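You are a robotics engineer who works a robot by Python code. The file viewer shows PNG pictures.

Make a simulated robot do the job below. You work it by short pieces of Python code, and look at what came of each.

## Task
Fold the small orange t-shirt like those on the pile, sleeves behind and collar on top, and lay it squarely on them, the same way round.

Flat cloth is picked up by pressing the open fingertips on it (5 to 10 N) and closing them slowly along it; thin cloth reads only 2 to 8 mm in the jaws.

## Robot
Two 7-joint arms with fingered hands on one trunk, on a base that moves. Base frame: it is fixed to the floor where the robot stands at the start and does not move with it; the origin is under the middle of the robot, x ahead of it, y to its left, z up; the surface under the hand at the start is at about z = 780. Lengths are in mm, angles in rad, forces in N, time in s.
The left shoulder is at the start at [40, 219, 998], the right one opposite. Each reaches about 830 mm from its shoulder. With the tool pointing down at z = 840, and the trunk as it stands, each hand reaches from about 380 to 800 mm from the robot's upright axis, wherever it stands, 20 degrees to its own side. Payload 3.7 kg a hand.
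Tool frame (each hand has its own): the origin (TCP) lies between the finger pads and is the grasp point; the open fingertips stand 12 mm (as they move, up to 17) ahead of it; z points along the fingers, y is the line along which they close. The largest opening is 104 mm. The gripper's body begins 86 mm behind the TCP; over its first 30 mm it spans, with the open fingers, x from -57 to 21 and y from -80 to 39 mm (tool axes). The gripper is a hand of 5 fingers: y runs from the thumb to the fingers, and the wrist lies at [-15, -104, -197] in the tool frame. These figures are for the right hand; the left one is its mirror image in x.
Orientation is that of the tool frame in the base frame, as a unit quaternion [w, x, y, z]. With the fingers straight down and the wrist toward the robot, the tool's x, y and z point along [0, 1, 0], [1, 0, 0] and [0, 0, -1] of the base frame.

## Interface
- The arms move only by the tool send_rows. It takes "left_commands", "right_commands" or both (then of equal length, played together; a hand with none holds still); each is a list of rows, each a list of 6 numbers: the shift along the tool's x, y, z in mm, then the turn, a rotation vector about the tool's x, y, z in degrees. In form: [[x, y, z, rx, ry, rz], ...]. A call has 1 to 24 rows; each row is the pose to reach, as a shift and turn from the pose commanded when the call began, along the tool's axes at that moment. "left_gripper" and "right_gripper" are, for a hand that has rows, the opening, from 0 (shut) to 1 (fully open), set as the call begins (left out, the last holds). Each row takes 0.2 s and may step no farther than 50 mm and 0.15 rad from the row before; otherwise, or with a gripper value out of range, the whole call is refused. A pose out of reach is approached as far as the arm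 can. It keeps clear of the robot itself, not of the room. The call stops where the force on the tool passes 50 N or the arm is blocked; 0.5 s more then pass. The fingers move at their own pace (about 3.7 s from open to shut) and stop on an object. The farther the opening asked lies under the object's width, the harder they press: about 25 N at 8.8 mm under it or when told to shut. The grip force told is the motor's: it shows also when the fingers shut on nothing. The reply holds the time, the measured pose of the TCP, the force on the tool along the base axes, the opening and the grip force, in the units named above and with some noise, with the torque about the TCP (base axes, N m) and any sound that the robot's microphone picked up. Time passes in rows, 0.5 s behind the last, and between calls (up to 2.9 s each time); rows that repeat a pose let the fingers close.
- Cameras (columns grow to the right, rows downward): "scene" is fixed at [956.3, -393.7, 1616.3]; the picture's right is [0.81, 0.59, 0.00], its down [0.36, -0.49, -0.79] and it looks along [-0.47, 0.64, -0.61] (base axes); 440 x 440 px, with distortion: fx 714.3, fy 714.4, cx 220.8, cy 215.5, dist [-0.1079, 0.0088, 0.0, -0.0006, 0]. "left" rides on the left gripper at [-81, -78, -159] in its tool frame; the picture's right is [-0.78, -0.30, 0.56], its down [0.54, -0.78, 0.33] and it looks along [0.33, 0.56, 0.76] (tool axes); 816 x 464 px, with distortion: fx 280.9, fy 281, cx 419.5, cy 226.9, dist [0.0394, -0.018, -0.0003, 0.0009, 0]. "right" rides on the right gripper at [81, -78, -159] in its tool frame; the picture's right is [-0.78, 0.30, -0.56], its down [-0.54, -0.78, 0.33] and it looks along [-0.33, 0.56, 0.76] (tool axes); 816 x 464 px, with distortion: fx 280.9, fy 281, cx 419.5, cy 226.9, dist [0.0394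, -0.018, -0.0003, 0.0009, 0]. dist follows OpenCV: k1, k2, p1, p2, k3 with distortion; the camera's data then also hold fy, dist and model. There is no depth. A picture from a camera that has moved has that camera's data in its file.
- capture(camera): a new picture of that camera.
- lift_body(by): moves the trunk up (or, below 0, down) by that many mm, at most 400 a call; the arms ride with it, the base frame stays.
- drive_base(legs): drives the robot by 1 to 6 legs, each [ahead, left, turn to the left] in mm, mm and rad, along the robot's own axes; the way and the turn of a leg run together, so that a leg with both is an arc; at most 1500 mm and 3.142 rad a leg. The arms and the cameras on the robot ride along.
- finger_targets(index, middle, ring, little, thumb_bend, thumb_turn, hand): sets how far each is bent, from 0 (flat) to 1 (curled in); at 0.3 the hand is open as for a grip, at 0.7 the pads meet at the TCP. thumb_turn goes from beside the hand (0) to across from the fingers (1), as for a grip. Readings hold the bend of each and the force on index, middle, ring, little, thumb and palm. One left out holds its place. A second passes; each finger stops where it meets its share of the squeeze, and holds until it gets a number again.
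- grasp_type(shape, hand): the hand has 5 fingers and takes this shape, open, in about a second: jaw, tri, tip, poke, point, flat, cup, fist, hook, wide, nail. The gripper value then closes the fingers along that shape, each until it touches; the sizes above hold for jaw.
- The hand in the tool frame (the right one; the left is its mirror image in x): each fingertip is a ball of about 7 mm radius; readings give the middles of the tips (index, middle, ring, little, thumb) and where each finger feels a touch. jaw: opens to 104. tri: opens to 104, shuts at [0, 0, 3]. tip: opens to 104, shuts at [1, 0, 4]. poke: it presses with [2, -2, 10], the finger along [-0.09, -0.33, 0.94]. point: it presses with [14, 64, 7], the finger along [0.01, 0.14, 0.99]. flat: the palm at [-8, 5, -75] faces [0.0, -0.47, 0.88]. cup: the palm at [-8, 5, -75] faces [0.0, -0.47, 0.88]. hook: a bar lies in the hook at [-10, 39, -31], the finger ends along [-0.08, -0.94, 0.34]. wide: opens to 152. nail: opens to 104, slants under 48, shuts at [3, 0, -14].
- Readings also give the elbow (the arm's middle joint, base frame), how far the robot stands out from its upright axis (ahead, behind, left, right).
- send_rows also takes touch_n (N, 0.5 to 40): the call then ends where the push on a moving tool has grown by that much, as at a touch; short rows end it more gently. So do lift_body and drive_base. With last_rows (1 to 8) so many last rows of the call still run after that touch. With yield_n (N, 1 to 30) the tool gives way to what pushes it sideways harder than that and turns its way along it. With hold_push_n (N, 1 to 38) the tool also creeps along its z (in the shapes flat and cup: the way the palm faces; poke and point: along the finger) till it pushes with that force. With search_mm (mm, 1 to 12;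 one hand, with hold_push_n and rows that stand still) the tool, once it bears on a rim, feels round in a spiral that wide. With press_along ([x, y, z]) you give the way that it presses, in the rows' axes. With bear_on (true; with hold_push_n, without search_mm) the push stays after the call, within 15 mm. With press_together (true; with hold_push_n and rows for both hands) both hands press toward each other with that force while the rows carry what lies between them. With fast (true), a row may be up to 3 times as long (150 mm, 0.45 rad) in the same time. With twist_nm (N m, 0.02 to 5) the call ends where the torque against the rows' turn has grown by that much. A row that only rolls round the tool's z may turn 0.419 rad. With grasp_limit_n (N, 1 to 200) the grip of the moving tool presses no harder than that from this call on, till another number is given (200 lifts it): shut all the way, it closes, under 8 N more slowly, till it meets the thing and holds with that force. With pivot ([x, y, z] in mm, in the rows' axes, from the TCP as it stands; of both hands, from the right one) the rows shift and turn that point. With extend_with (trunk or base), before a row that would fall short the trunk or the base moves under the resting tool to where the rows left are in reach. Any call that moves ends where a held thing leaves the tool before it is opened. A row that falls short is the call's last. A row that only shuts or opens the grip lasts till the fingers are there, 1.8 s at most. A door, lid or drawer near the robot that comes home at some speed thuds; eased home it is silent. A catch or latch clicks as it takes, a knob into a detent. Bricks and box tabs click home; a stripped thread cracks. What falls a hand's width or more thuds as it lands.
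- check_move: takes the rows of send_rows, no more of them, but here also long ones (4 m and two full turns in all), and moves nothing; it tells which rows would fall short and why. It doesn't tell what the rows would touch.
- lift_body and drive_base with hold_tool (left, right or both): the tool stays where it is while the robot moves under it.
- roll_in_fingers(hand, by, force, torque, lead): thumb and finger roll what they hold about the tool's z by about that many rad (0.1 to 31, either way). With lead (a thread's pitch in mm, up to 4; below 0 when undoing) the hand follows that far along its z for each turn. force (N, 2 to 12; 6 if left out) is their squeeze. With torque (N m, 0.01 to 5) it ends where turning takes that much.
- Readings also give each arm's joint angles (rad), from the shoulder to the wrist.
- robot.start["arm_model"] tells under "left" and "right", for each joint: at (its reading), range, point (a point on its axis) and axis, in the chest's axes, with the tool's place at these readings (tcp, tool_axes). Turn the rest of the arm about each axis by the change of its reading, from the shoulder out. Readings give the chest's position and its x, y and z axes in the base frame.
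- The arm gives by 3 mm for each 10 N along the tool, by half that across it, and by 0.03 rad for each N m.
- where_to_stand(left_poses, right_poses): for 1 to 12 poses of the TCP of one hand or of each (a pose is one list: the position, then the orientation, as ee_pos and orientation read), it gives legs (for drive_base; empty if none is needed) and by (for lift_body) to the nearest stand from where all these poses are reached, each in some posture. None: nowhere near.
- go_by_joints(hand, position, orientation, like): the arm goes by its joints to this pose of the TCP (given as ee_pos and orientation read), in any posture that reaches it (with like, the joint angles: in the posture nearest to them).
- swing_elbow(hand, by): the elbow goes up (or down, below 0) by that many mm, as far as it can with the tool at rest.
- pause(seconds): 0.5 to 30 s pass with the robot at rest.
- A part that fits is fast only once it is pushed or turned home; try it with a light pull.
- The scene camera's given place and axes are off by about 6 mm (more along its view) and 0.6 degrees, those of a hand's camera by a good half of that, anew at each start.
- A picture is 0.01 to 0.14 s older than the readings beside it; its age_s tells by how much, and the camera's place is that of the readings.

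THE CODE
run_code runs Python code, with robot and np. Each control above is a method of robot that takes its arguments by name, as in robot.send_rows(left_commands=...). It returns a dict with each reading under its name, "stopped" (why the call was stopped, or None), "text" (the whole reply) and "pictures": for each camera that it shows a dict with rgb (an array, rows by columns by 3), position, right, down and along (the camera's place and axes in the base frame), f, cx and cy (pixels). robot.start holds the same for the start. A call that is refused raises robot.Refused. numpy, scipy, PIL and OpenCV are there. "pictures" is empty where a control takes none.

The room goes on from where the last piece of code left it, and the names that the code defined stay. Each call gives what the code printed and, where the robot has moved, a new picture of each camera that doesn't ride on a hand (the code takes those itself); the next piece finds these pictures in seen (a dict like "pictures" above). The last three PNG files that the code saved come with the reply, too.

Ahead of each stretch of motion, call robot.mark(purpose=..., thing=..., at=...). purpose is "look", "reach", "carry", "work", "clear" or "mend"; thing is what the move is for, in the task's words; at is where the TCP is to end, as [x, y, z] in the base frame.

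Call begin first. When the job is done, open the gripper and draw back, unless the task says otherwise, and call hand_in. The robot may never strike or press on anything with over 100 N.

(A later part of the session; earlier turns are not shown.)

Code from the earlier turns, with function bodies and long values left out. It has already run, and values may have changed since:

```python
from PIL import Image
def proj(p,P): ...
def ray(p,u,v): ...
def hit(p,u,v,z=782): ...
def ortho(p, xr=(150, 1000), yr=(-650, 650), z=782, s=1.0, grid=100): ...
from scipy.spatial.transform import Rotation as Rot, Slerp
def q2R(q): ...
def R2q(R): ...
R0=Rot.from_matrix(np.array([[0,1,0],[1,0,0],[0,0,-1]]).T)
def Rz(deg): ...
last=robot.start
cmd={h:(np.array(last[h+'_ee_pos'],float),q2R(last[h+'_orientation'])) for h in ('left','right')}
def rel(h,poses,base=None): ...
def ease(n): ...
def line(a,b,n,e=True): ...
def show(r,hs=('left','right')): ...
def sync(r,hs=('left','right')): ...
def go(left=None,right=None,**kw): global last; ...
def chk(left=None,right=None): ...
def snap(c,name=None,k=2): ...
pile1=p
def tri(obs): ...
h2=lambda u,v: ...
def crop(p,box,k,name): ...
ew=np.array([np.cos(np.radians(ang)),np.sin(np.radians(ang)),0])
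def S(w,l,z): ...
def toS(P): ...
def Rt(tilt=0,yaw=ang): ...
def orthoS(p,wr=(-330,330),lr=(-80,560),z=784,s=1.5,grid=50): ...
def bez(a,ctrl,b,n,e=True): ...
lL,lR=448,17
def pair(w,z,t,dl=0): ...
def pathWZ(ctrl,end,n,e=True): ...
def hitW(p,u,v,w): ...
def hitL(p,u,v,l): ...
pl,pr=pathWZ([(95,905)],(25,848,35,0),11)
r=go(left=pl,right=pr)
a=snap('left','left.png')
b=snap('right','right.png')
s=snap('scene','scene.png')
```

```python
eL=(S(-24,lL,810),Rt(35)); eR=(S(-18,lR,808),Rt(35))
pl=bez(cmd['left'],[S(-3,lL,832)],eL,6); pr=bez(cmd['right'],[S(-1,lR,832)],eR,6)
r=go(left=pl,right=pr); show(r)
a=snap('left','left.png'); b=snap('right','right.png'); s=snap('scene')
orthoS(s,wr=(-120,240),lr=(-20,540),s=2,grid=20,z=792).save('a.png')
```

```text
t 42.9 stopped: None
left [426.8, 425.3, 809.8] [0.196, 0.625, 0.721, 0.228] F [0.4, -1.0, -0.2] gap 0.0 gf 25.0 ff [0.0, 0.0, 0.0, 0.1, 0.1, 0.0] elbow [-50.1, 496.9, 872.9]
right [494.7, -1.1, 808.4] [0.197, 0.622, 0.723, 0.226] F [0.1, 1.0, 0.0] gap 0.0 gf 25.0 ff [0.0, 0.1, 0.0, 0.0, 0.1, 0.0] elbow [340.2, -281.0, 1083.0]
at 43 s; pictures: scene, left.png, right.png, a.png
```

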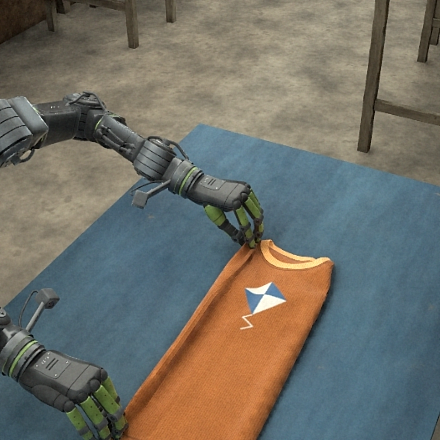

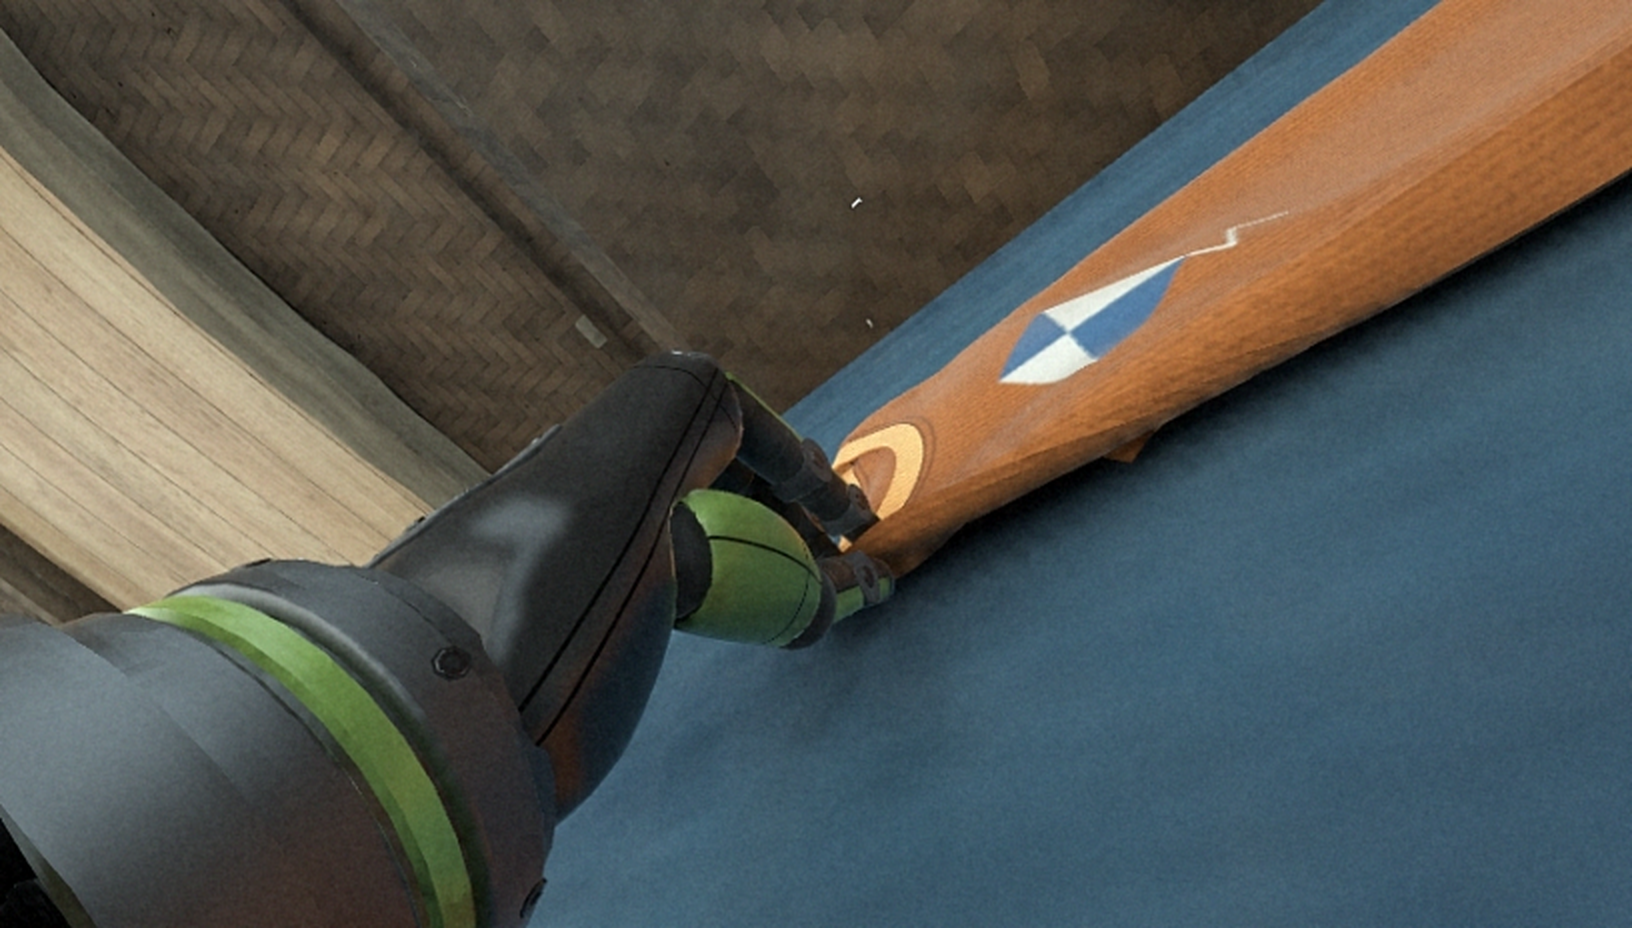

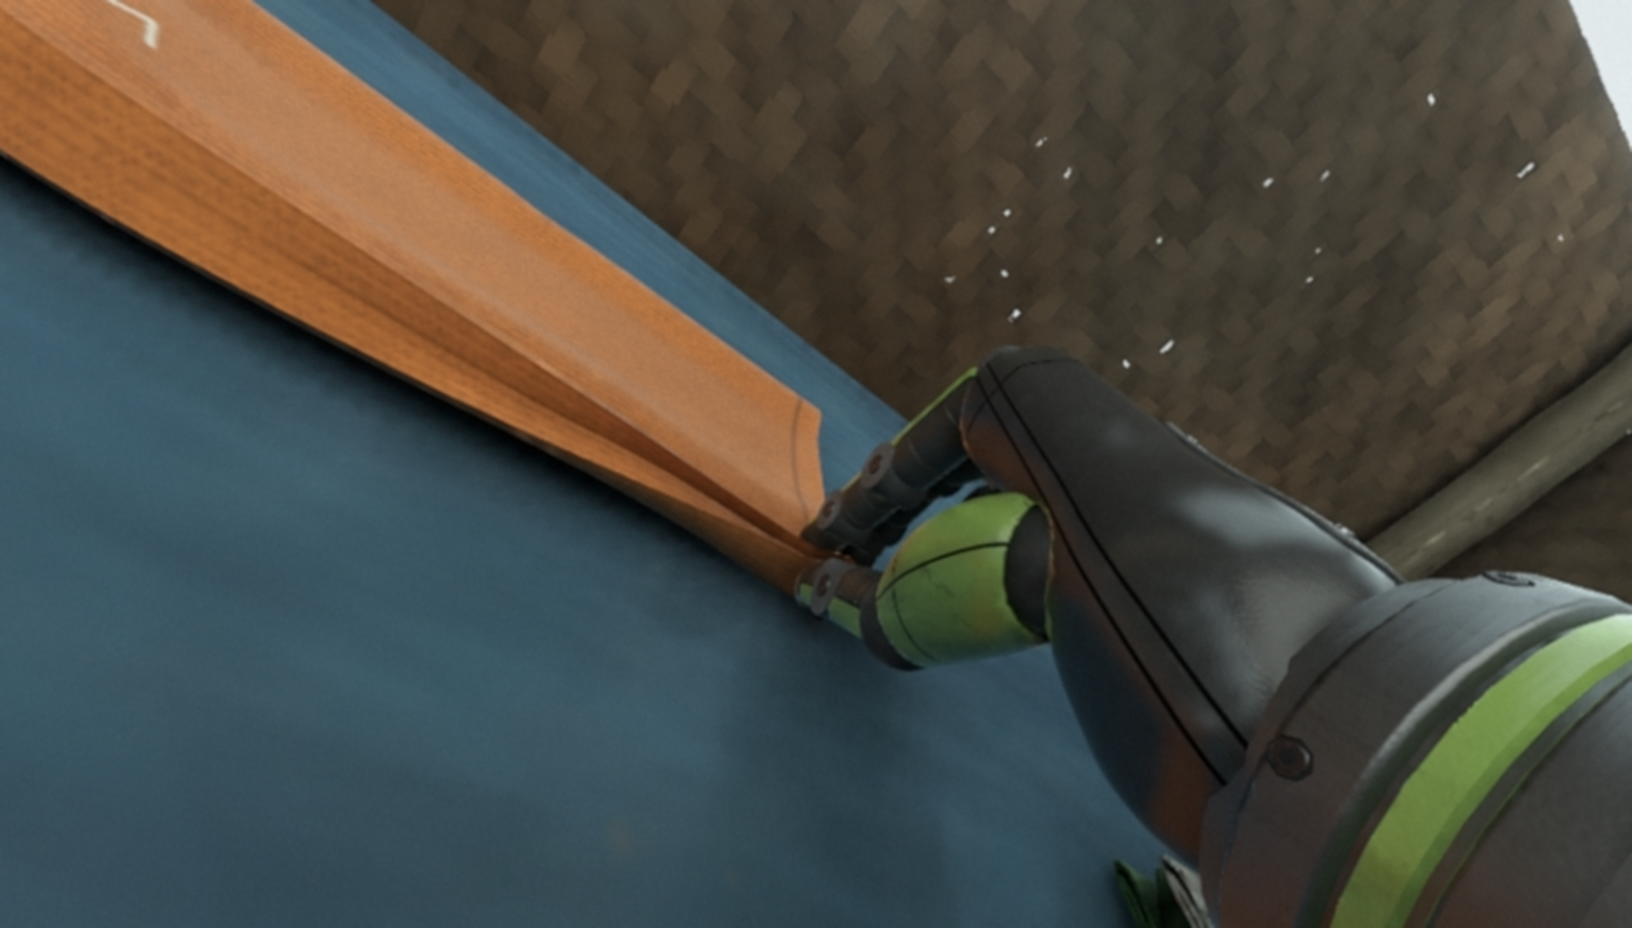

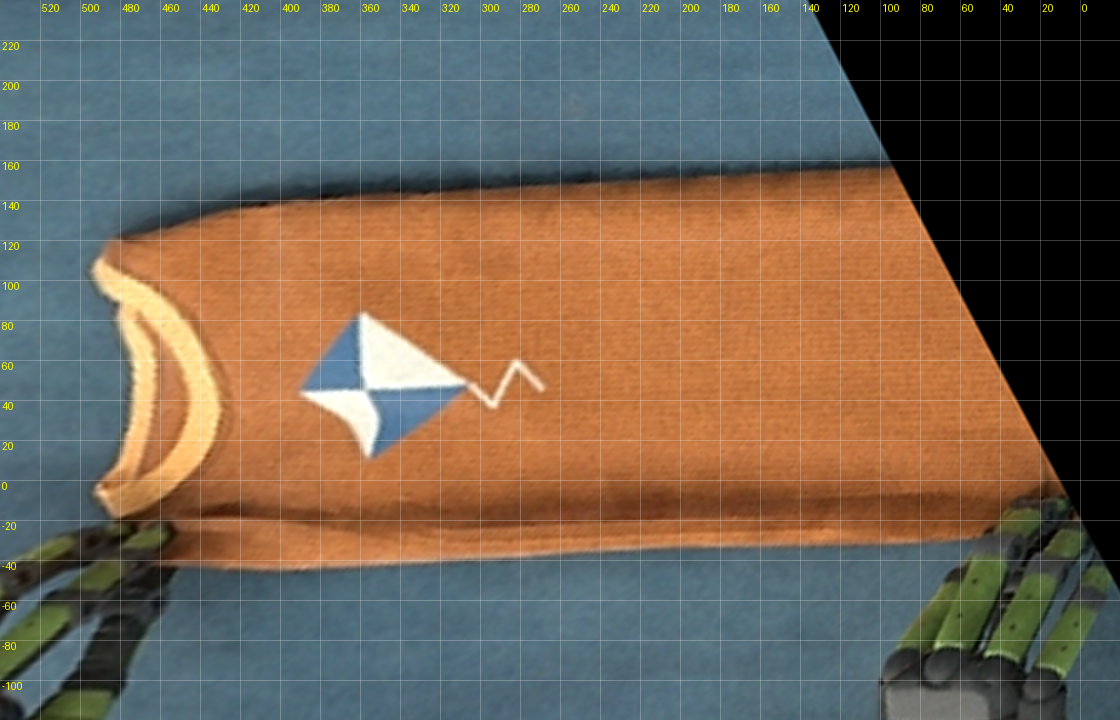

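```python
from scipy.optimize import least_squares
AM=robot.start['arm_model']
def fk(h,q):
    m=AM[h]; R=np.eye(3); t=np.zeros(3); pts=[]
    for i in range(7):
        ax=np.array(m['axis'][i]); ax=ax/np.linalg.norm(ax); pt=np.array(m['point'][i])
        pts.append(R@pt+t)
        Ri=Rot.from_rotvec(ax*(q[i]-m['at'][i])).as_matrix()
        t=t+R@(pt-Ri@pt); R=R@Ri
    return R@np.array(m['tcp'])+t, R@np.array(m['tool_axes']).T, pts
def ik(h,pose,q0,base=(0,0,0,997)):
    Rb=Rz(base[2]); p=Rb.inv().apply(pose[0]-np.array([base[0],base[1],base[3]])); Rm=(Rb.inv()*pose[1]).as_matrix()
    lo,hi=np.array(AM[h]['range']).T; mid=(lo+hi)/2
    def f(q):
        P,R,_=fk(h,q)
        marg=np.minimum(q-lo,hi-q)
        return np.r_[(P-p),300*Rot.from_matrix(R@Rm.T).as_rotvec(),0.5*(q-q0),8*np.maximum(0,0.35-marg)]
    s_=least_squares(f,np.clip(q0,lo+.01,hi-.01),bounds=(lo,hi))
    e=f(s_.x); return s_.x,np.linalg.norm(e[:6]),np.minimum(s_.x-lo,hi-s_.x).min()
def track(h,poses,q,base=(0,0,0,997),n=4,start=None):
    out=[]; cur=start or cmd[h]
    for ps in poses:
        for x in line(cur,ps,n,False): q,e,m=ik(h,x,q,base)
        cur=ps; out.append((q,e,m))
    return out
qL=np.array(last['left_joint angles']); qR=np.array(last['right_joint angles'])
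print(qL,qR,fk('left',qL)[0]+last['chest position'],last['left_ee_pos'])
print('table end',hit(pile1,*h2(1012,900),781).round(),hit(pile1,*h2(1018,335),781).round())
def Rm(yaw,tilt=0,ax=11):  # tilt>0: fingers point toward the collar end
    e=np.array([np.cos(np.radians(ax)),np.sin(np.radians(ax)),0])
    return Rot.from_rotvec(e*np.radians(tilt))*Rz(yaw)*R0
print(Rm(101,30).apply([0,0,1]))
L=[(S(0,430,900),Rt(10,-20)),(S(123,245,850),Rm(-79)),(S(123,245,800),Rm(-79)),(S(60,200,1100),Rm(-79))]
Rr=[(S(-30,60,900),Rt(10,40)),(S(-16,245,850),Rm(101)),(S(-16,245,800),Rm(101)),(S(-79,200,1100),Rm(101))]
for h,P,q in (('left',L,qL),('right',Rr,qR)):
    for q_,e,m in track(h,P,q): print(h,q_.round(2),round(e,1),round(m,2))
print(chk(left=L,right=Rr))
```

```text
[-0.726  1.03   0.654  2.321  0.365 -0.693  0.853] [ 1.885  0.248 -2.204  2.157 -2.861  1.47  -0.949] [426.06512878 423.61607027 812.64819766] [426.8, 425.3, 809.8]
table end [ 338. -734.  781.] [ 972. -634.  781.]
[-0.0954045   0.49081359 -0.8660254 ]
left [-0.72  1.55  0.99  1.87  1.69 -1.01 -0.06] 0.0 0.43
left [-1.15  2.57  0.77  0.94  2.85 -1.18 -1.42] 10.9 0.0
left [-1.15  2.55  0.69  1.07  2.86 -1.03 -1.45] 25.5 0.0
left [-1.03  2.57  1.57  0.88  2.3  -1.65 -0.85] 18.4 0.0
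right [ 2.2   0.38 -2.05  1.91 -1.82  0.64 -2.06] 0.0 0.52
right [ 1.83 -0.05 -1.78  1.54 -1.57  0.66 -3.  ] 118.5 0.0
right [ 1.84 -0.09 -1.95  1.53 -1.57  0.48 -3.  ] 111.9 0.0
right [ 1.75 -0.13 -0.78  1.43 -1.57  1.65 -3.  ] 113.4 0.0
right hand would fall short: row 2, 3, 4 (row 2: joint 7 at its end (1 is at the shoulder); short by 96.0 mm and 0.541 rad; another posture of the arm reaches the last pose; with extend_with the robot looks for a place from which the rows are in reach)
left fingertips at the last pose, as now bent (base frame): [[541.0, 185.0, 1094.0], [560.0, 190.0, 1094.0], [572.0, 197.0, 1098.0], [588.0, 199.0, 1112.0], [544.0, 201.0, 1095.0]]
right fingertips at the last pose, as now bent (base frame): [[401.0, 174.0, 1095.0], [417.0, 178.0, 1095.0], [434.0, 177.0, 1099.0], [450.0, 181.0, 1113.0], [410.0, 162.0, 1097.0]]
at 43 s; pictures: scene
```

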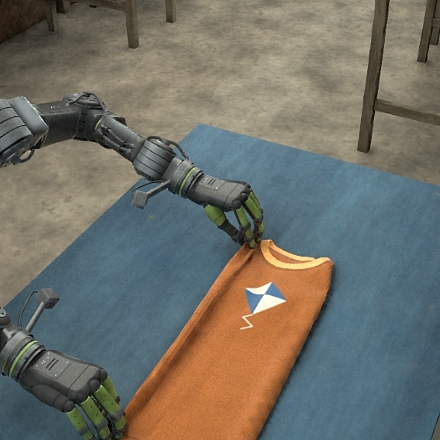

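```python
rng=np.random.default_rng(0)
def ikfree(h,pose,base=(0,0,0,997),n=14):
    Rb=Rz(base[2]); p=Rb.inv().apply(pose[0]-np.array([base[0],base[1],base[3]])); Rm_=(Rb.inv()*pose[1]).as_matrix()
    lo,hi=np.array(AM[h]['range']).T
    def f(q):
        P,R,_=fk(h,q); marg=np.minimum(q-lo,hi-q)
        return np.r_[(P-p),300*Rot.from_matrix(R@Rm_.T).as_rotvec(),3*np.maximum(0,0.7-marg)]
    sols=[]
    for i in range(n):
        s_=least_squares(f,lo+(hi-lo)*rng.uniform(.1,.9,7),bounds=(lo,hi),max_nfev=60)
        e=np.linalg.norm(f(s_.x)[:6])
        if e<2 and not any(np.abs(s_.x-x).max()<0.3 for x,_,_ in sols):
            sols.append((s_.x,np.minimum(s_.x-lo,hi-s_.x).min(),Rb.apply(fk(h,s_.x)[2][3])+[base[0],base[1],base[3]]))
    return sorted(sols,key=lambda x:-x[1])
import time; t0=time.time()
for h,P in (('left',(S(123,245,798),Rm(-79))),('right',(S(-16,245,798),Rm(101))),('right',(S(-16,245,798),Rm(85))),('right',(S(-90,200,1100),Rm(101,20))),('left',(S(50,200,1100),Rm(-79,0)))):
    print(h,toS(P[0]))
    for q,m,e in ikfree(h,P): print('   ',q.round(2),round(m,2),e.round())
print(time.time()-t0)
```

```text
left [123. 245. 798.]
    [ 1.68  0.62 -1.87  0.84 -0.72  1.25  1.82] 0.7 [ 307.  387. 1023.]
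    [ 1.54  0.64 -1.51  0.84 -1.01  1.35  1.9 ] 0.66 [306. 390. 992.]
    [ 1.41  0.61 -1.17  0.84  1.87 -1.46 -1.19] 0.55 [307. 384. 962.]
    [ 1.77 -0.11  2.1   0.84 -1.48 -1.64 -2.04] 0.29 [ 352.  198. 1050.]
right [-16. 245. 798.]
    [ 1.56 -0.25 -1.57  0.82  2.01 -1.09 -0.8 ] 0.15 [ 341. -122.  996.]
    [ 1.58 -0.25 -1.6   0.82 -1.09  1.07  2.33] 0.15 [ 341. -122.  999.]
right [-16. 245. 798.]
    [ 1.56 -0.17 -1.57  1.04  1.76 -0.95 -0.34] 0.23 [ 348. -147.  995.]
    [ 1.79 -0.21 -1.95  1.04 -0.87  0.73  2.66] 0.19 [ 339. -136. 1057.]
right [ -90.  200. 1100.]
    [ 2.2   0.1  -1.7   1.17 -0.29  1.    2.32] 0.5 [ 296. -235. 1183.]
    [ 1.89  0.06 -1.17  1.17  2.21 -1.2  -0.51] 0.46 [ 338. -222. 1105.]
left [  50.  200. 1100.]
    [ 2.24  0.48 -1.93  0.77 -0.56  1.64  2.17] 0.36 [ 270.  348. 1173.]
    [ 2.12  0.5  -1.58  0.77  2.3  -1.72 -0.88] 0.29 [ 284.  352. 1148.]
    [ 2.33 -0.16  2.2   0.77  1.42  1.95  1.51] 0.06 [ 276.  181. 1207.]
4.6336469650268555
at 43 s; pictures: none, as the robot has not moved
```

```python
robot.mark(purpose="clear",thing="the orange t-shirt, sides folded behind",at=list(map(float,S(-70,25,950))))
def shifted(h,d): return (cmd[h][0]+np.asarray(d,float),cmd[h][1])
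up=np.array([0,0,1.])
pl=[shifted('left',up*z-ew*w) for z,w in [(0.5,0),(1.5,0),(3,0),(4,0),(5,0),(6,1)]]
pr=[shifted('right',up*z-ew*w) for z,w in [(0.5,0),(1.5,0),(3,0),(4,0),(5,0),(6,1)]]
pl+=bez(pl[-1],[S(-60,lL,845)],(S(-45,435,910),Rt(15,-10)),9)
pr+=bez(pr[-1],[S(-60,lR,845)],(S(-65,25,950),Rt(20,20)),9)
r=go(left=pl,right=pr,left_gripper=0.42,right_gripper=0.42); show(r)
a=snap('left','left.png'); b=snap('right','right.png'); s=snap('scene')
orthoS(s,wr=(-120,240),lr=(-20,540),s=2,grid=20,z=792).save('a.png')
```

```text
t 47.2 stopped: None
left [407.9, 408.7, 910.4] [0.099, 0.759, 0.638, 0.083] F [0.0, -0.2, 0.0] gap 45.0 gf 0.1 ff [0.1, 0.0, 0.1, 0.0, 0.0, 0.0] elbow [7.9, 532.0, 951.1]
right [447.1, 0.5, 950.2] [0.099, 0.565, 0.807, 0.141] F [-0.2, 0.4, 0.4] gap 42.8 gf 0.1 ff [0.0, 0.0, 0.0, 0.0, 0.0, 0.0] elbow [255.9, -348.0, 1192.1]
at 47 s; pictures: scene, left.png, right.png, a.png
```

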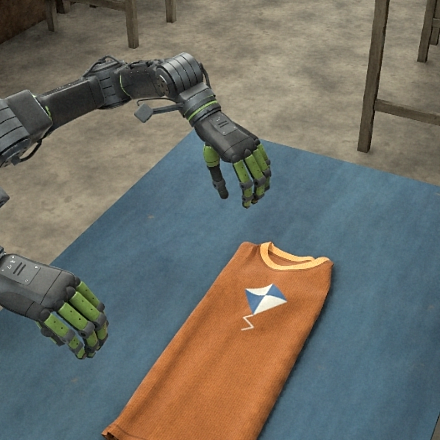

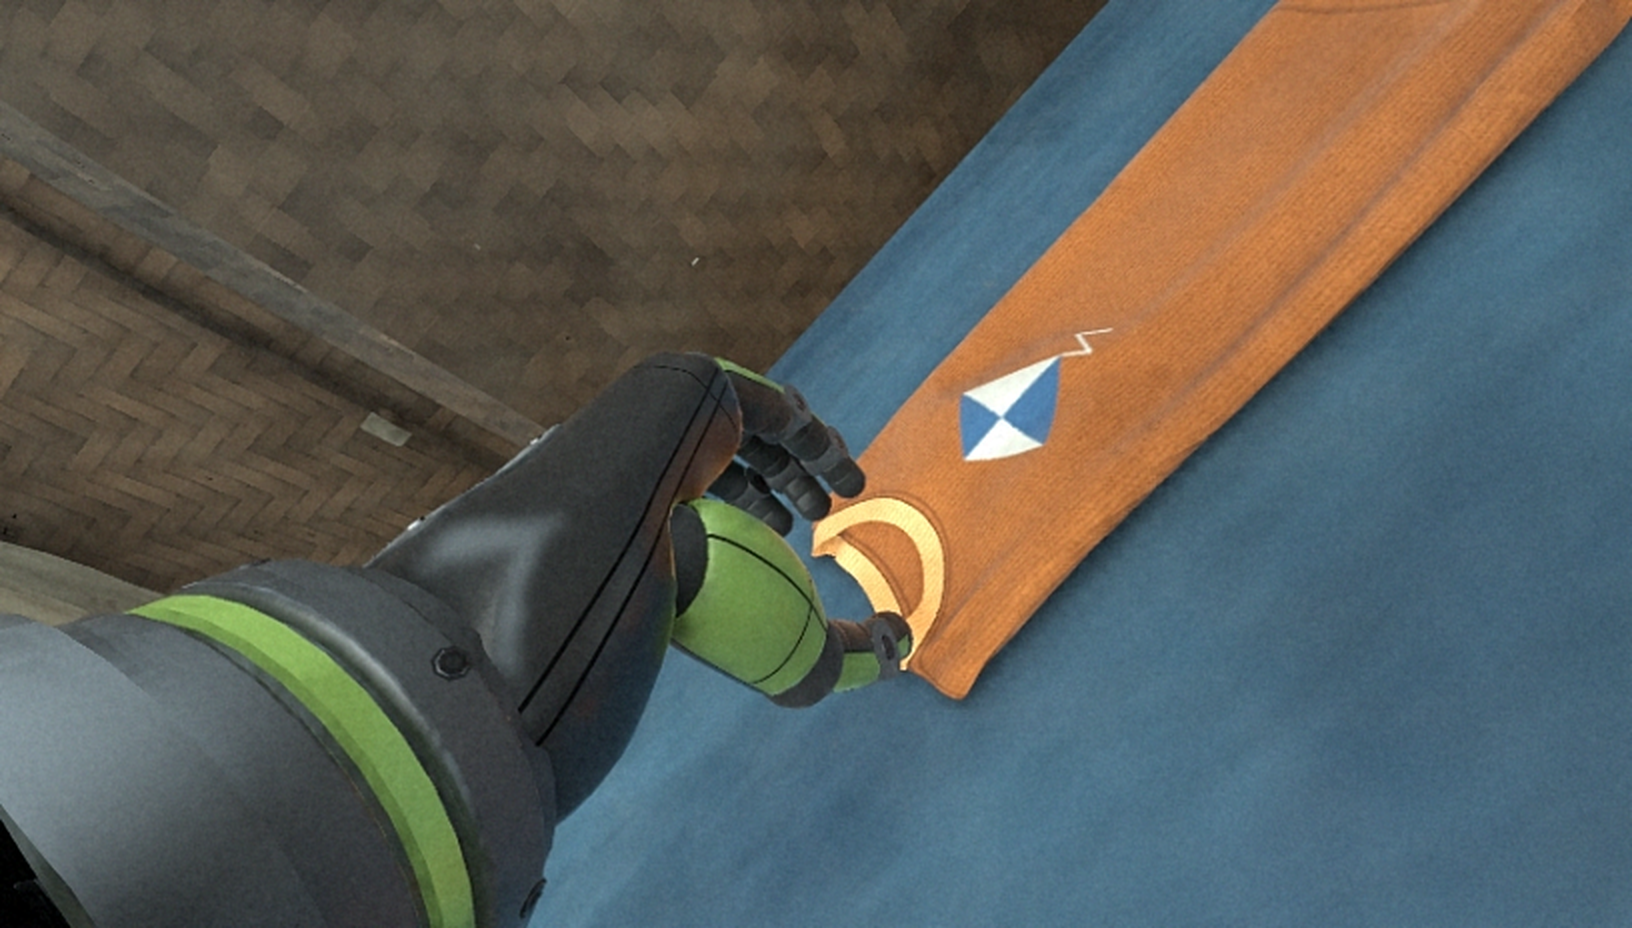

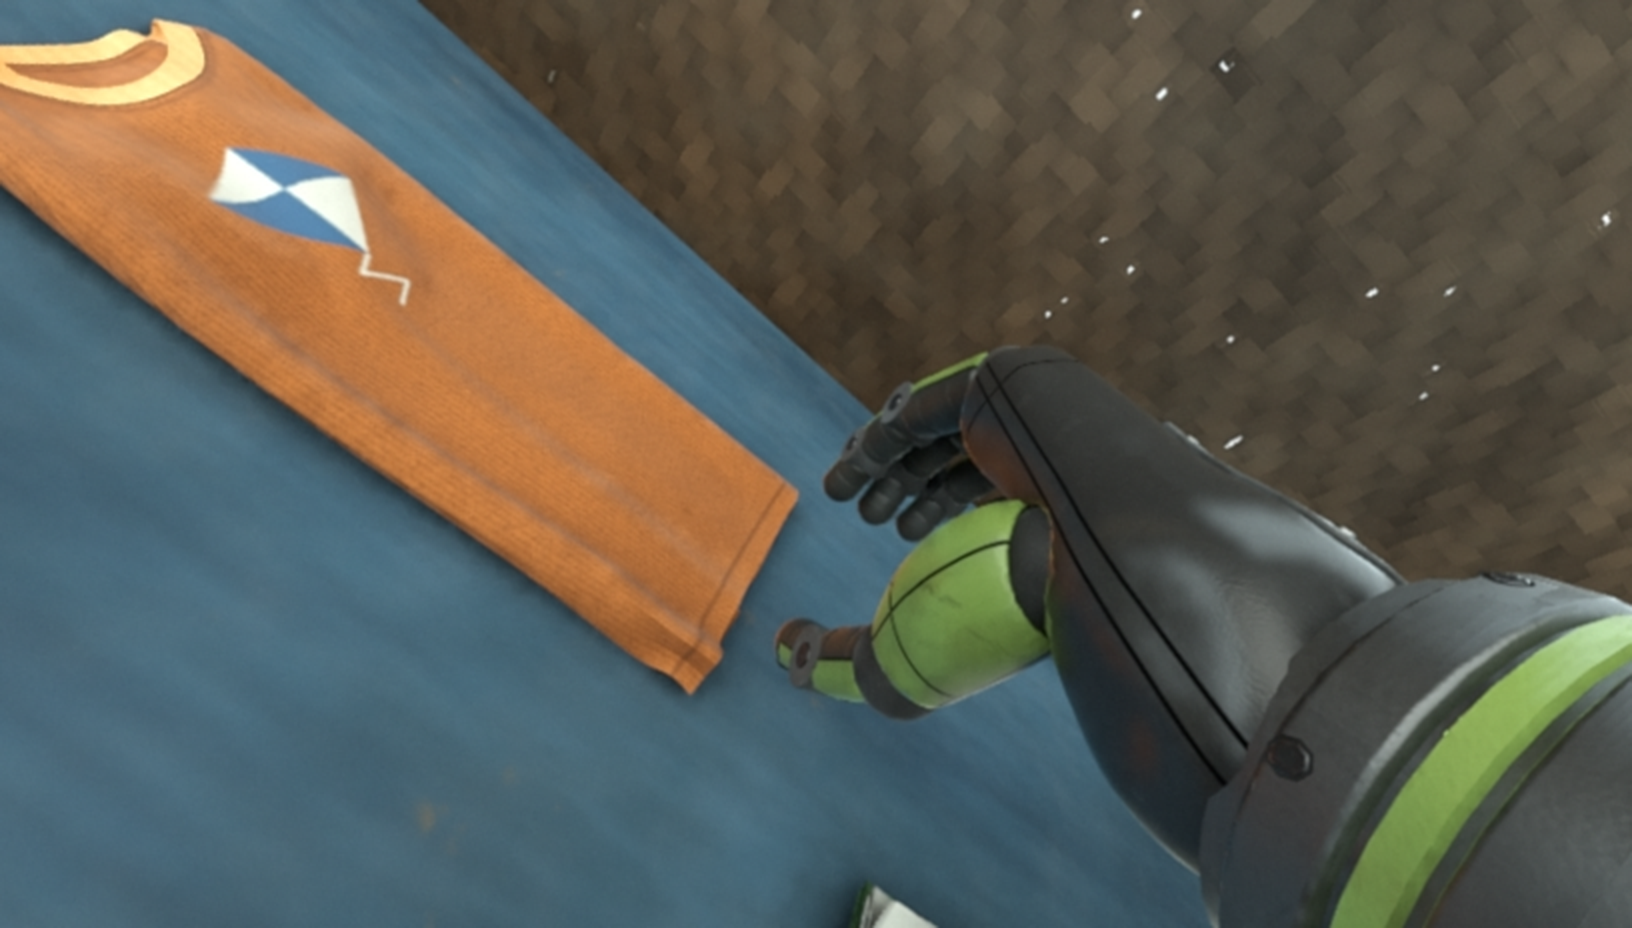

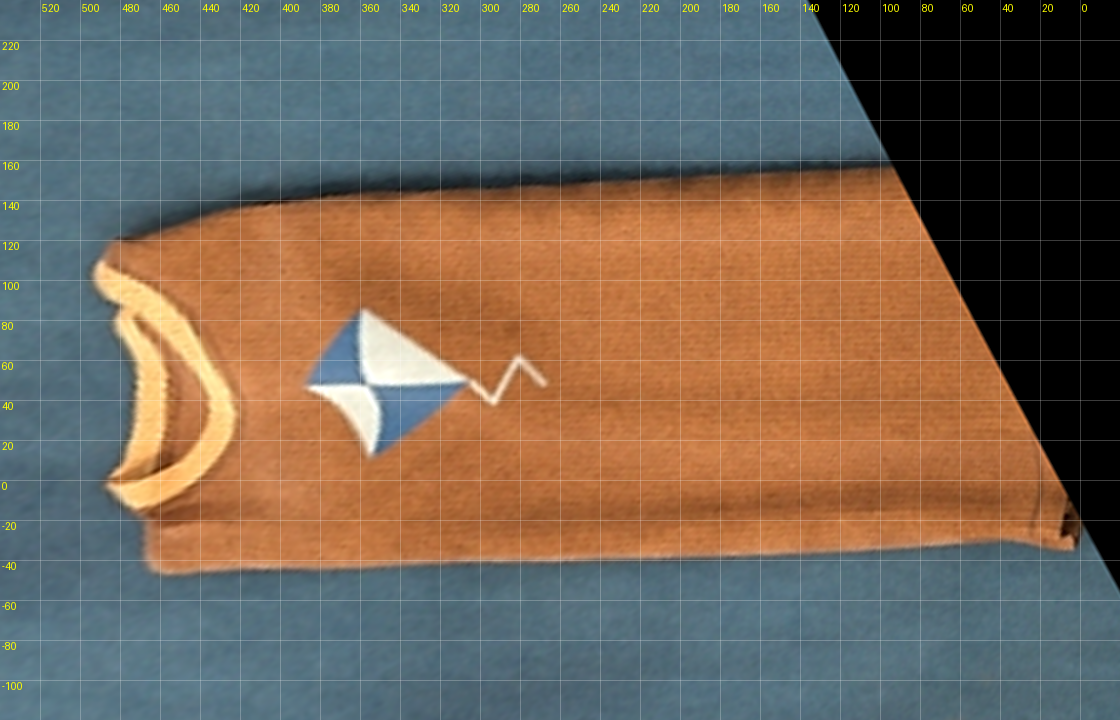

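```python
strip=(a,b,s)
def T(name,obs):
    X,e=tri(obs); print(name,toS(X),e); return X
def sp(w,l,z=792): return proj(s,S(w,l,z))
T('kite c',[(a,*h2(1003,417)),(b,*h2(283,189)),(s,*sp(47.5,356))])
T('kite tail',[(a,*h2(1060,357)),(b,*h2(367,252)),(s,*sp(49.5,305))])
T('kite top',[(a,*h2(966,460)),(b,*h2(228,149)),(s,*sp(47.5,388))])
T('tail end',[(a,*h2(1112,329)),(b,*h2(404,303)),(s,*sp(47.5,268))])
T('far collar tip',[(a,*h2(812,553)),(b,*h2(155,21)),(s,*sp(100,493))])
T('hem near',[(b,*h2(692,694)),(s,*sp(-35,3))])
print('hem far',toS(hit(b,*h2(798,494),788)))
A=orthoS(b,wr=(-80,220),lr=(-30,520),s=2,grid=20,z=790); B=orthoS(a,wr=(-80,220),lr=(-30,520),s=2,grid=20,z=790)
im=Image.new('RGB',(A.width,A.height*2)); im.paste(A,(0,0)); im.paste(B,(0,A.height)); im.save('a.png')
crop(s,(80,220,360,440),4,'b.png')
```

```text
kite c [ 51.2 344.2 804.2] [array([0.8, 2.3]), array([ 3.7, -0.9]), array([-0.7, -0.2])]
kite tail [ 53.8 296.4 803.1] [array([1.9, 1.5]), array([ 2.3, -0.9]), array([ 0.3, -0.6])]
kite top [ 50.4 376.7 802.2] [array([0.2, 2.2]), array([ 3.6, -1.1]), array([-1. ,  0.2])]
tail end [ 48.7 265.9 795.2] [array([1.9, 1.5]), array([ 2.1, -1.2]), array([ 0.1, -0.3])]
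far collar tip [ 99.7 491.  792.6] [array([0.4, 1.7]), array([ 2.6, -1.1]), array([-0.6,  0.3])]
hem near [-36.9   3.9 789. ] [array([-0.2, -0.8]), array([-0.6,  0.3])]
hem far [154.7   5.5 788. ]
at 47 s; pictures: a.png, b.png
```

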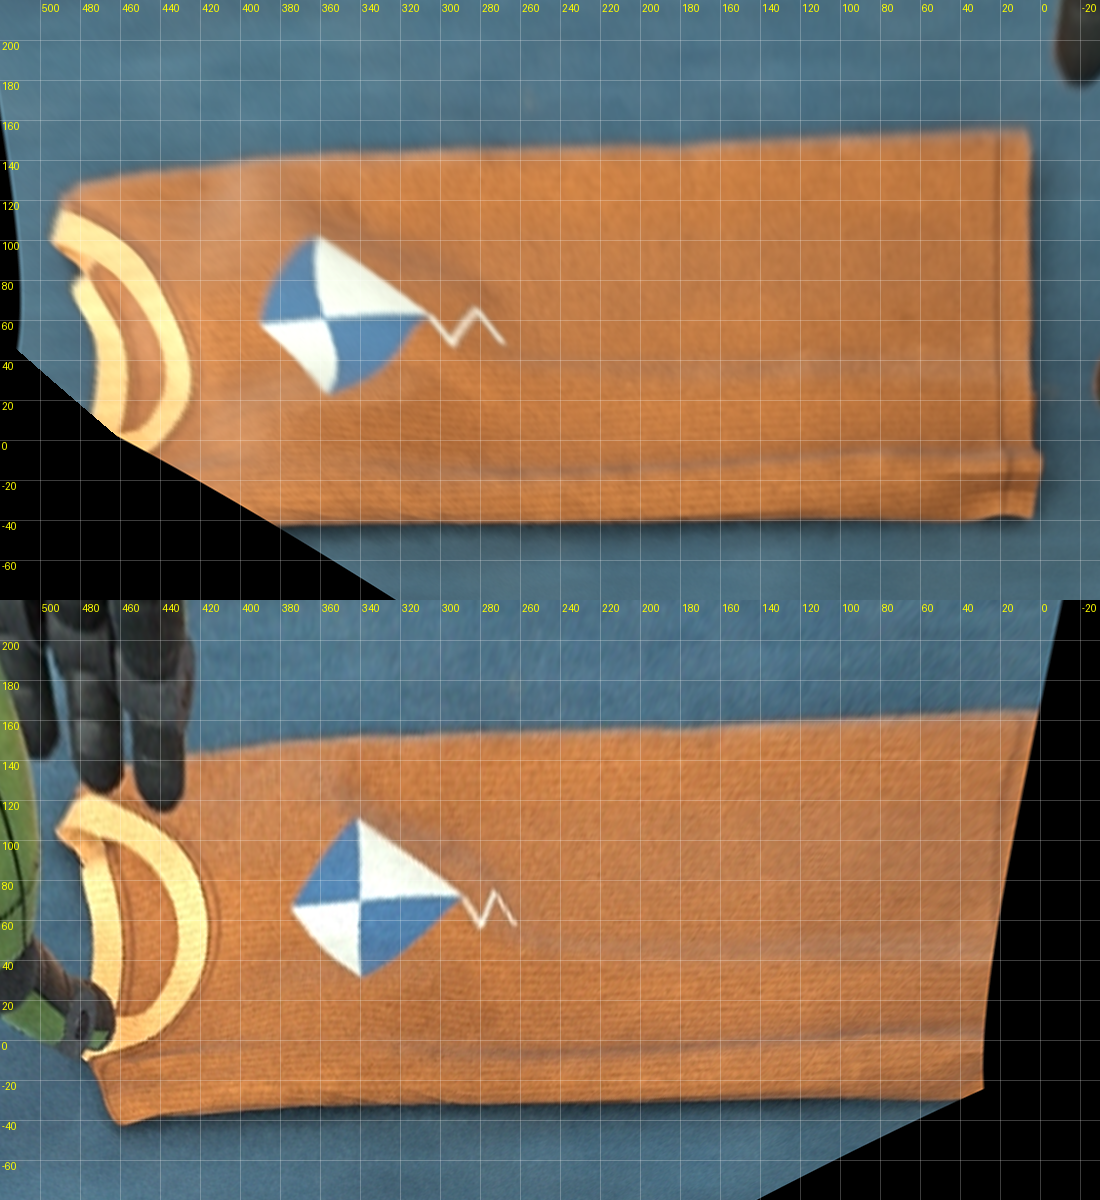

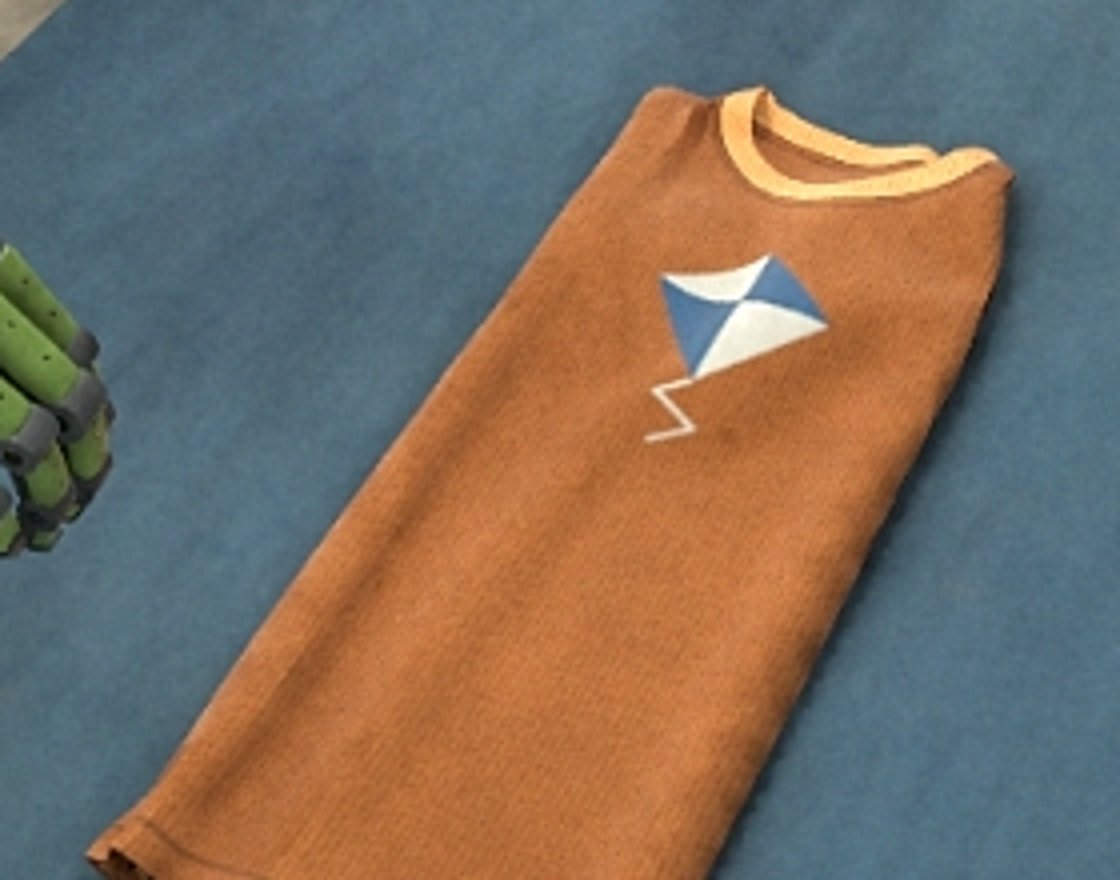

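```python
def ikm(h,pose,q0,base):
    Rb=Rz(base[2]); p=Rb.inv().apply(pose[0]-np.array([base[0],base[1],base[3]])); Rm_=(Rb.inv()*pose[1]).as_matrix()
    lo,hi=np.array(AM[h]['range']).T; lo=lo.copy()
    def f(q):
        P,R,_=fk(h,q); marg=np.minimum(q-lo,hi-q)
        return np.r_[(P-p),300*Rot.from_matrix(R@Rm_.T).as_rotvec(),3*np.maximum(0,0.7-marg),0.2*(q-q0)]
    s_=least_squares(f,np.clip(q0,lo+.01,hi-.01),bounds=(lo,hi),max_nfev=40)
    return s_.x,np.linalg.norm(f(s_.x)[:6]),np.minimum(s_.x-lo,hi-s_.x).min()
pa=10.6
pw=np.array([np.cos(np.radians(pa)),np.sin(np.radians(pa)),0]); pL=np.array([-pw[1],pw[0],0]); PF=np.array([402,-384,0.])
def Pp(w,l,z): return PF+w*pw+l*pL+np.array([0,0,z])
lay=[(270,1085,0),(190,1010,10),(100,930,20),(8,845,28)]
for base in [(-70,-380,0,1100),(-70,-380,0,1220),(-30,-400,0,1220),(-30,-400,0,1100),(-70,-380,10,1220),(-30,-450,10,1220),(-70,-450,0,1220)]:
    print(base)
    for h,q0,w,yaw in (('left',[1.68,.62,-1.87,.84,-.72,1.25,1.82],66,pa-90),('left',[1.41,.61,-1.17,.84,1.87,-1.46,-1.19],66,pa-90),('right',[1.56,-.25,-1.57,.82,2.01,-1.09,-.8],-70,pa+90),('right',[1.58,-.25,-1.6,.82,-1.09,1.07,2.33],-70,pa+90)):
        q=np.array(q0); out=[]
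        for l,z,t in lay:
            q,e,m=ikm(h,(Pp(w,l,z),Rm(yaw,t,pa)),q,base); out.append(f'{e:.0f}/{m:.2f}')
        print('  ',h,out,q.round(2))
print(last['left_joint angles'],last['right_joint angles'])
```

```text
(-70, -380, 0, 1100)
   left ['0/0.56', '0/0.65', '0/0.46', '0/0.37'] [ 1.67  0.1  -1.9   1.04 -1.24  1.21  2.63]
   left ['0/0.48', '0/0.69', '0/0.70', '0/0.53'] [ 1.57  0.12 -1.7   1.04  1.71 -1.32 -0.49]
   right ['0/0.17', '0/0.55', '0/0.74', '0/0.70'] [ 1.03  0.7  -1.25  1.7   2.17 -0.91 -1.19]
   right ['0/0.17', '0/0.50', '0/0.70', '0/0.80'] [ 1.4   0.72 -1.76  1.7  -0.52  0.71  1.65]
(-70, -380, 0, 1220)
   left ['0/0.70', '0/0.67', '0/0.45', '0/0.43'] [ 1.33  0.06 -1.68  0.88 -1.59  1.19  2.57]
   left ['0/0.69', '0/0.85', '0/0.77', '0/0.46'] [ 1.29  0.06 -1.6   0.88  1.48 -1.22 -0.57]
   right ['0/0.21', '0/0.56', '0/0.84', '0/0.70'] [ 0.83  0.6  -1.26  1.45  2.16 -0.91 -1.49]
   right ['0/0.18', '0/0.49', '0/0.71', '0/0.92'] [ 1.07  0.62 -1.65  1.45 -0.61  0.76  1.44]
(-30, -400, 0, 1220)
   left ['0/0.72', '0/0.62', '0/0.34', '0/0.25'] [ 1.43  0.2  -1.87  1.2  -1.52  1.07  2.75]
   left ['0/0.67', '0/0.80', '0/0.81', '0/0.63'] [ 1.29  0.22 -1.64  1.2   1.43 -1.21 -0.4 ]
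   right ['0/0.16', '0/0.51', '0/0.72', '0/0.79'] [ 0.78  0.63 -1.29  1.62  2.07 -0.8  -1.39]
   right ['0/0.08', '0/0.39', '0/0.69', '0/0.90'] [ 1.    0.65 -1.6   1.62 -0.78  0.65  1.58]
(-30, -400, 0, 1100)
   left ['0/0.54', '0/0.60', '0/0.38', '0/0.24'] [ 1.74  0.23 -1.96  1.33 -1.25  1.13  2.77]
   left ['0/0.45', '0/0.70', '0/0.70', '0/0.67'] [ 1.61  0.26 -1.75  1.33  1.71 -1.27 -0.34]
   right ['0/0.13', '0/0.51', '0/0.61', '0/0.65'] [ 1.11  0.74 -1.41  1.86  2.16 -0.74 -1.13]
   right ['0/0.11', '0/0.44', '0/0.61', '0/0.65'] [ 1.41  0.73 -1.8   1.86 -0.59  0.56  1.74]
(-70, -380, 10, 1220)
   left ['0/0.70', '0/0.70', '0/0.58', '0/0.09'] [ 1.28 -0.31 -1.6   0.42 -1.62  1.24  2.3 ]
   left ['0/0.65', '0/0.79', '0/0.61', '0/0.09'] [ 1.28 -0.31 -1.58  0.42  1.5  -1.24 -0.84]
   right ['0/0.43', '0/0.73', '0/0.68', '0/0.70'] [ 0.68  0.82 -1.14  1.62  2.16 -0.82 -1.48]
   right ['0/0.31', '0/0.43', '0/0.68', '0/0.89'] [ 0.97  0.87 -1.56  1.62 -0.63  0.67  1.45]
(-30, -450, 10, 1220)
   left ['0/0.68', '0/0.70', '0/0.56', '0/0.46'] [ 1.28  0.09 -1.61  1.05 -1.7   1.24  2.54]
   left ['0/0.59', '0/0.80', '0/0.75', '0/0.49'] [ 1.28  0.09 -1.61  1.05  1.44 -1.24 -0.6 ]
   right ['0/0.19', '0/0.56', '0/0.66', '0/0.79'] [ 0.73  0.72 -1.28  1.73  1.99 -0.63 -1.27]
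   right ['0/0.08', '0/0.38', '0/0.49', '0/0.79'] [ 1.01  0.74 -1.66  1.73 -0.74  0.44  1.61]
(-70, -450, 0, 1220)
   left ['0/0.64', '0/0.70', '0/0.57', '0/0.47'] [ 1.43  0.24 -1.88  1.04 -1.42  1.08  2.53]
   left ['0/0.59', '0/0.80', '0/0.72', '0/0.66'] [ 1.35  0.26 -1.71  1.04  1.58 -1.16 -0.6 ]
   right ['10/0.00', '0/0.34', '0/0.66', '0/0.75'] [ 0.88  0.44 -1.34  1.4   2.11 -0.81 -1.41]
   right ['10/0.00', '0/0.28', '0/0.65', '0/0.86'] [ 1.02  0.46 -1.57  1.4  -0.78  0.7   1.61]
[-0.74, 1.337, 1.159, 2.147, 1.447, -1.119, 0.227] [2.328, 0.475, -1.958, 2.201, -2.101, 1.025, -1.482]
at 47 s; pictures: none, as the robot has not moved
```

```python
sy=9.3
preR=(S(-17,241,880),Rm(sy+90,0,sy)); preL=(S(118,243,860),Rm(sy-90,0,sy))
qRt,e,m=ikm('right',preR,np.array([1.56,-.25,-1.57,.82,2.01,-1.09,-.8]),(0,0,0,997)); print(qRt.round(2),e,m)
qLt,e,m=ikm('left',preL,np.array([1.41,.61,-1.17,.84,1.87,-1.46,-1.19]),(0,0,0,997)); print(qLt.round(2),e,m)
for h,q1 in (('right',qRt),('left',qLt)):
    q0=np.array(last[h+'_joint angles'])
    for t in np.linspace(0,1,11):
        P,R,pts=fk(h,q0*(1-t)+q1*t); c=np.array([0,0,997.])
        cam=P+R@np.array([81 if h=='right' else -81,-78,-159])
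        print(h,round(t,1),'tcp',(P+c).round(),'elbow',(pts[3]+c).round(),'wrist',(pts[5]+c).round(),'cam',(cam+c).round())
```

```text
[ 1.74 -0.24 -1.57  0.82  2.13 -1.16 -0.74] 0.02997192659654045 0.15783146792806899
[ 1.65  0.63 -1.51  0.83  2.15 -1.46 -1.2 ] 0.049673885394631336 0.5519880633492789
right 0.0 tcp [445.  -3. 951.] elbow [ 255. -350. 1191.] wrist [ 295.  -74. 1100.] cam [ 298.   29. 1074.]
right 0.1 tcp [400.  62. 930.] elbow [ 273. -329. 1184.] wrist [ 322.  -50. 1107.] cam [ 325.   57. 1109.]
right 0.2 tcp [365. 136. 960.] elbow [ 288. -307. 1175.] wrist [ 347.  -26. 1113.] cam [ 369.   73. 1144.]
right 0.3 tcp [ 366.  202. 1026.] elbow [ 302. -284. 1164.] wrist [ 370.   -3. 1116.] cam [ 426.   76. 1162.]
right 0.4 tcp [ 413.  241. 1098.] elbow [ 315. -262. 1151.] wrist [ 392.   20. 1118.] cam [ 481.   67. 1153.]
right 0.5 tcp [ 494.  248. 1140.] elbow [ 325. -239. 1136.] wrist [ 413.   41. 1119.] cam [ 518.   56. 1117.]
right 0.6 tcp [ 577.  230. 1129.] elbow [ 332. -216. 1120.] wrist [ 432.   60. 1116.] cam [ 526.   53. 1066.]
right 0.7 tcp [ 629.  205. 1066.] elbow [ 338. -193. 1103.] wrist [ 450.   78. 1111.] cam [ 504.   63. 1020.]
right 0.8 tcp [623. 192. 977.] elbow [ 340. -170. 1085.] wrist [ 467.   94. 1103.] cam [462.  85. 997.]
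right 0.9 tcp [560. 199. 903.] elbow [ 340. -147. 1067.] wrist [ 482.  108. 1092.] cam [ 420.  111. 1006.]
right 1.0 tcp [464. 221. 880.] elbow [ 338. -125. 1049.] wrist [ 496.  120. 1077.] cam [ 396.  131. 1039.]
left 0.0 tcp [407. 405. 912.] elbow [  8. 530. 952.] wrist [ 260.  445. 1076.] cam [ 278.  345. 1046.]
left 0.1 tcp [410. 427. 878.] elbow [ 12. 524. 922.] wrist [ 275.  485. 1046.] cam [ 290.  382. 1024.]
left 0.2 tcp [420. 427. 841.] elbow [ 28. 517. 893.] wrist [ 297.  511. 1008.] cam [305. 406. 996.]
left 0.3 tcp [436. 408. 807.] elbow [ 55. 506. 868.] wrist [330. 520. 968.] cam [325. 414. 967.]
left 0.4 tcp [458. 373. 782.] elbow [ 92. 494. 851.] wrist [373. 512. 935.] cam [352. 407. 941.]
left 0.5 tcp [482. 329. 767.] elbow [136. 479. 847.] wrist [421. 487. 913.] cam [383. 389. 924.]
left 0.6 tcp [505. 285. 764.] elbow [182. 463. 856.] wrist [470. 453. 908.] cam [414. 363. 917.]
left 0.7 tcp [527. 250. 770.] elbow [226. 445. 879.] wrist [515. 416. 919.] cam [444. 337. 923.]
left 0.8 tcp [549. 228. 786.] elbow [264. 426. 916.] wrist [553. 382. 948.] cam [469. 316. 941.]
left 0.9 tcp [572. 225. 814.] elbow [292. 407. 965.] wrist [580. 359. 993.] cam [490. 305. 972.]
left 1.0 tcp [597. 242. 860.] elbow [ 306.  387. 1021.] wrist [ 595.  348. 1057.] cam [ 505.  306. 1019.]
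at 47 s; pictures: none, as the robot has not moved
```

```python
pl=bez(cmd['left'],[S(90,290,915)],preL,13)
base2=np.array([-60,-370,0.])
fut=[(S(118,243,798),preL[1])]+[(Pp(66,l,z-225)-base2,Rm(pa-90,t,pa)) for l,z,t in [(270,1085,0),(190,1040,10)]]+[(Pp(66,8,845)-base2,Rm(pa-90,28,pa))]
print(chk(left=pl+fut))
```

```text
every row is in reach
left fingertips at the last pose, as now bent (base frame): [[525.0, -18.0, 827.0], [541.0, -15.0, 827.0], [559.0, -14.0, 830.0], [574.0, -19.0, 840.0], [521.0, 34.0, 856.0]]
at 47 s; pictures: scene
```

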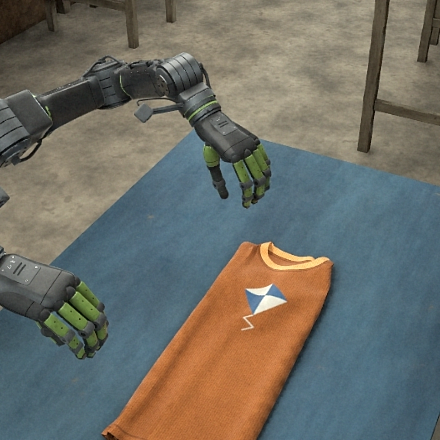

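```python
robot.mark(purpose="reach",thing="the orange t-shirt, at half length",at=list(map(float,S(-17,241,797))))
r=robot.go_by_joints(hand='right',position=list(map(float,preR[0])),orientation=list(map(float,R2q(preR[1]))),like=list(map(float,qRt))); last=r
show(r); print(r['right_joint angles'],r['left_joint angles'],r['chest position'],r['robot x, y, heading'])
sync(r,('right',))
b=snap('right','right.png')
```

```text
t 53.7 stopped: None
left [408.4, 409.3, 909.8] [0.099, 0.759, 0.639, 0.083] F [0.2, -0.2, 0.3] gap 45.0 gf 0.0 ff [0.0, 0.1, 0.0, 0.0, 0.0, 0.1] elbow [9.1, 532.0, 950.9]
right [464.5, 221.3, 880.1] [-0.003, -0.081, 0.997, 0.0] F [-0.2, 0.0, 0.5] gap 42.8 gf 0.0 ff [0.0, 0.0, 0.1, 0.0, 0.0, 0.1] elbow [340.0, -130.0, 1051.0]
[1.745, -0.223, -1.569, 0.846, 2.142, -1.15, -0.73] [-0.738, 1.339, 1.159, 2.149, 1.445, -1.119, 0.23] [1.0, 3.0, 997.1] [-0.1, -3.6, -0.004]
at 54 s; pictures: scene, right.png
```

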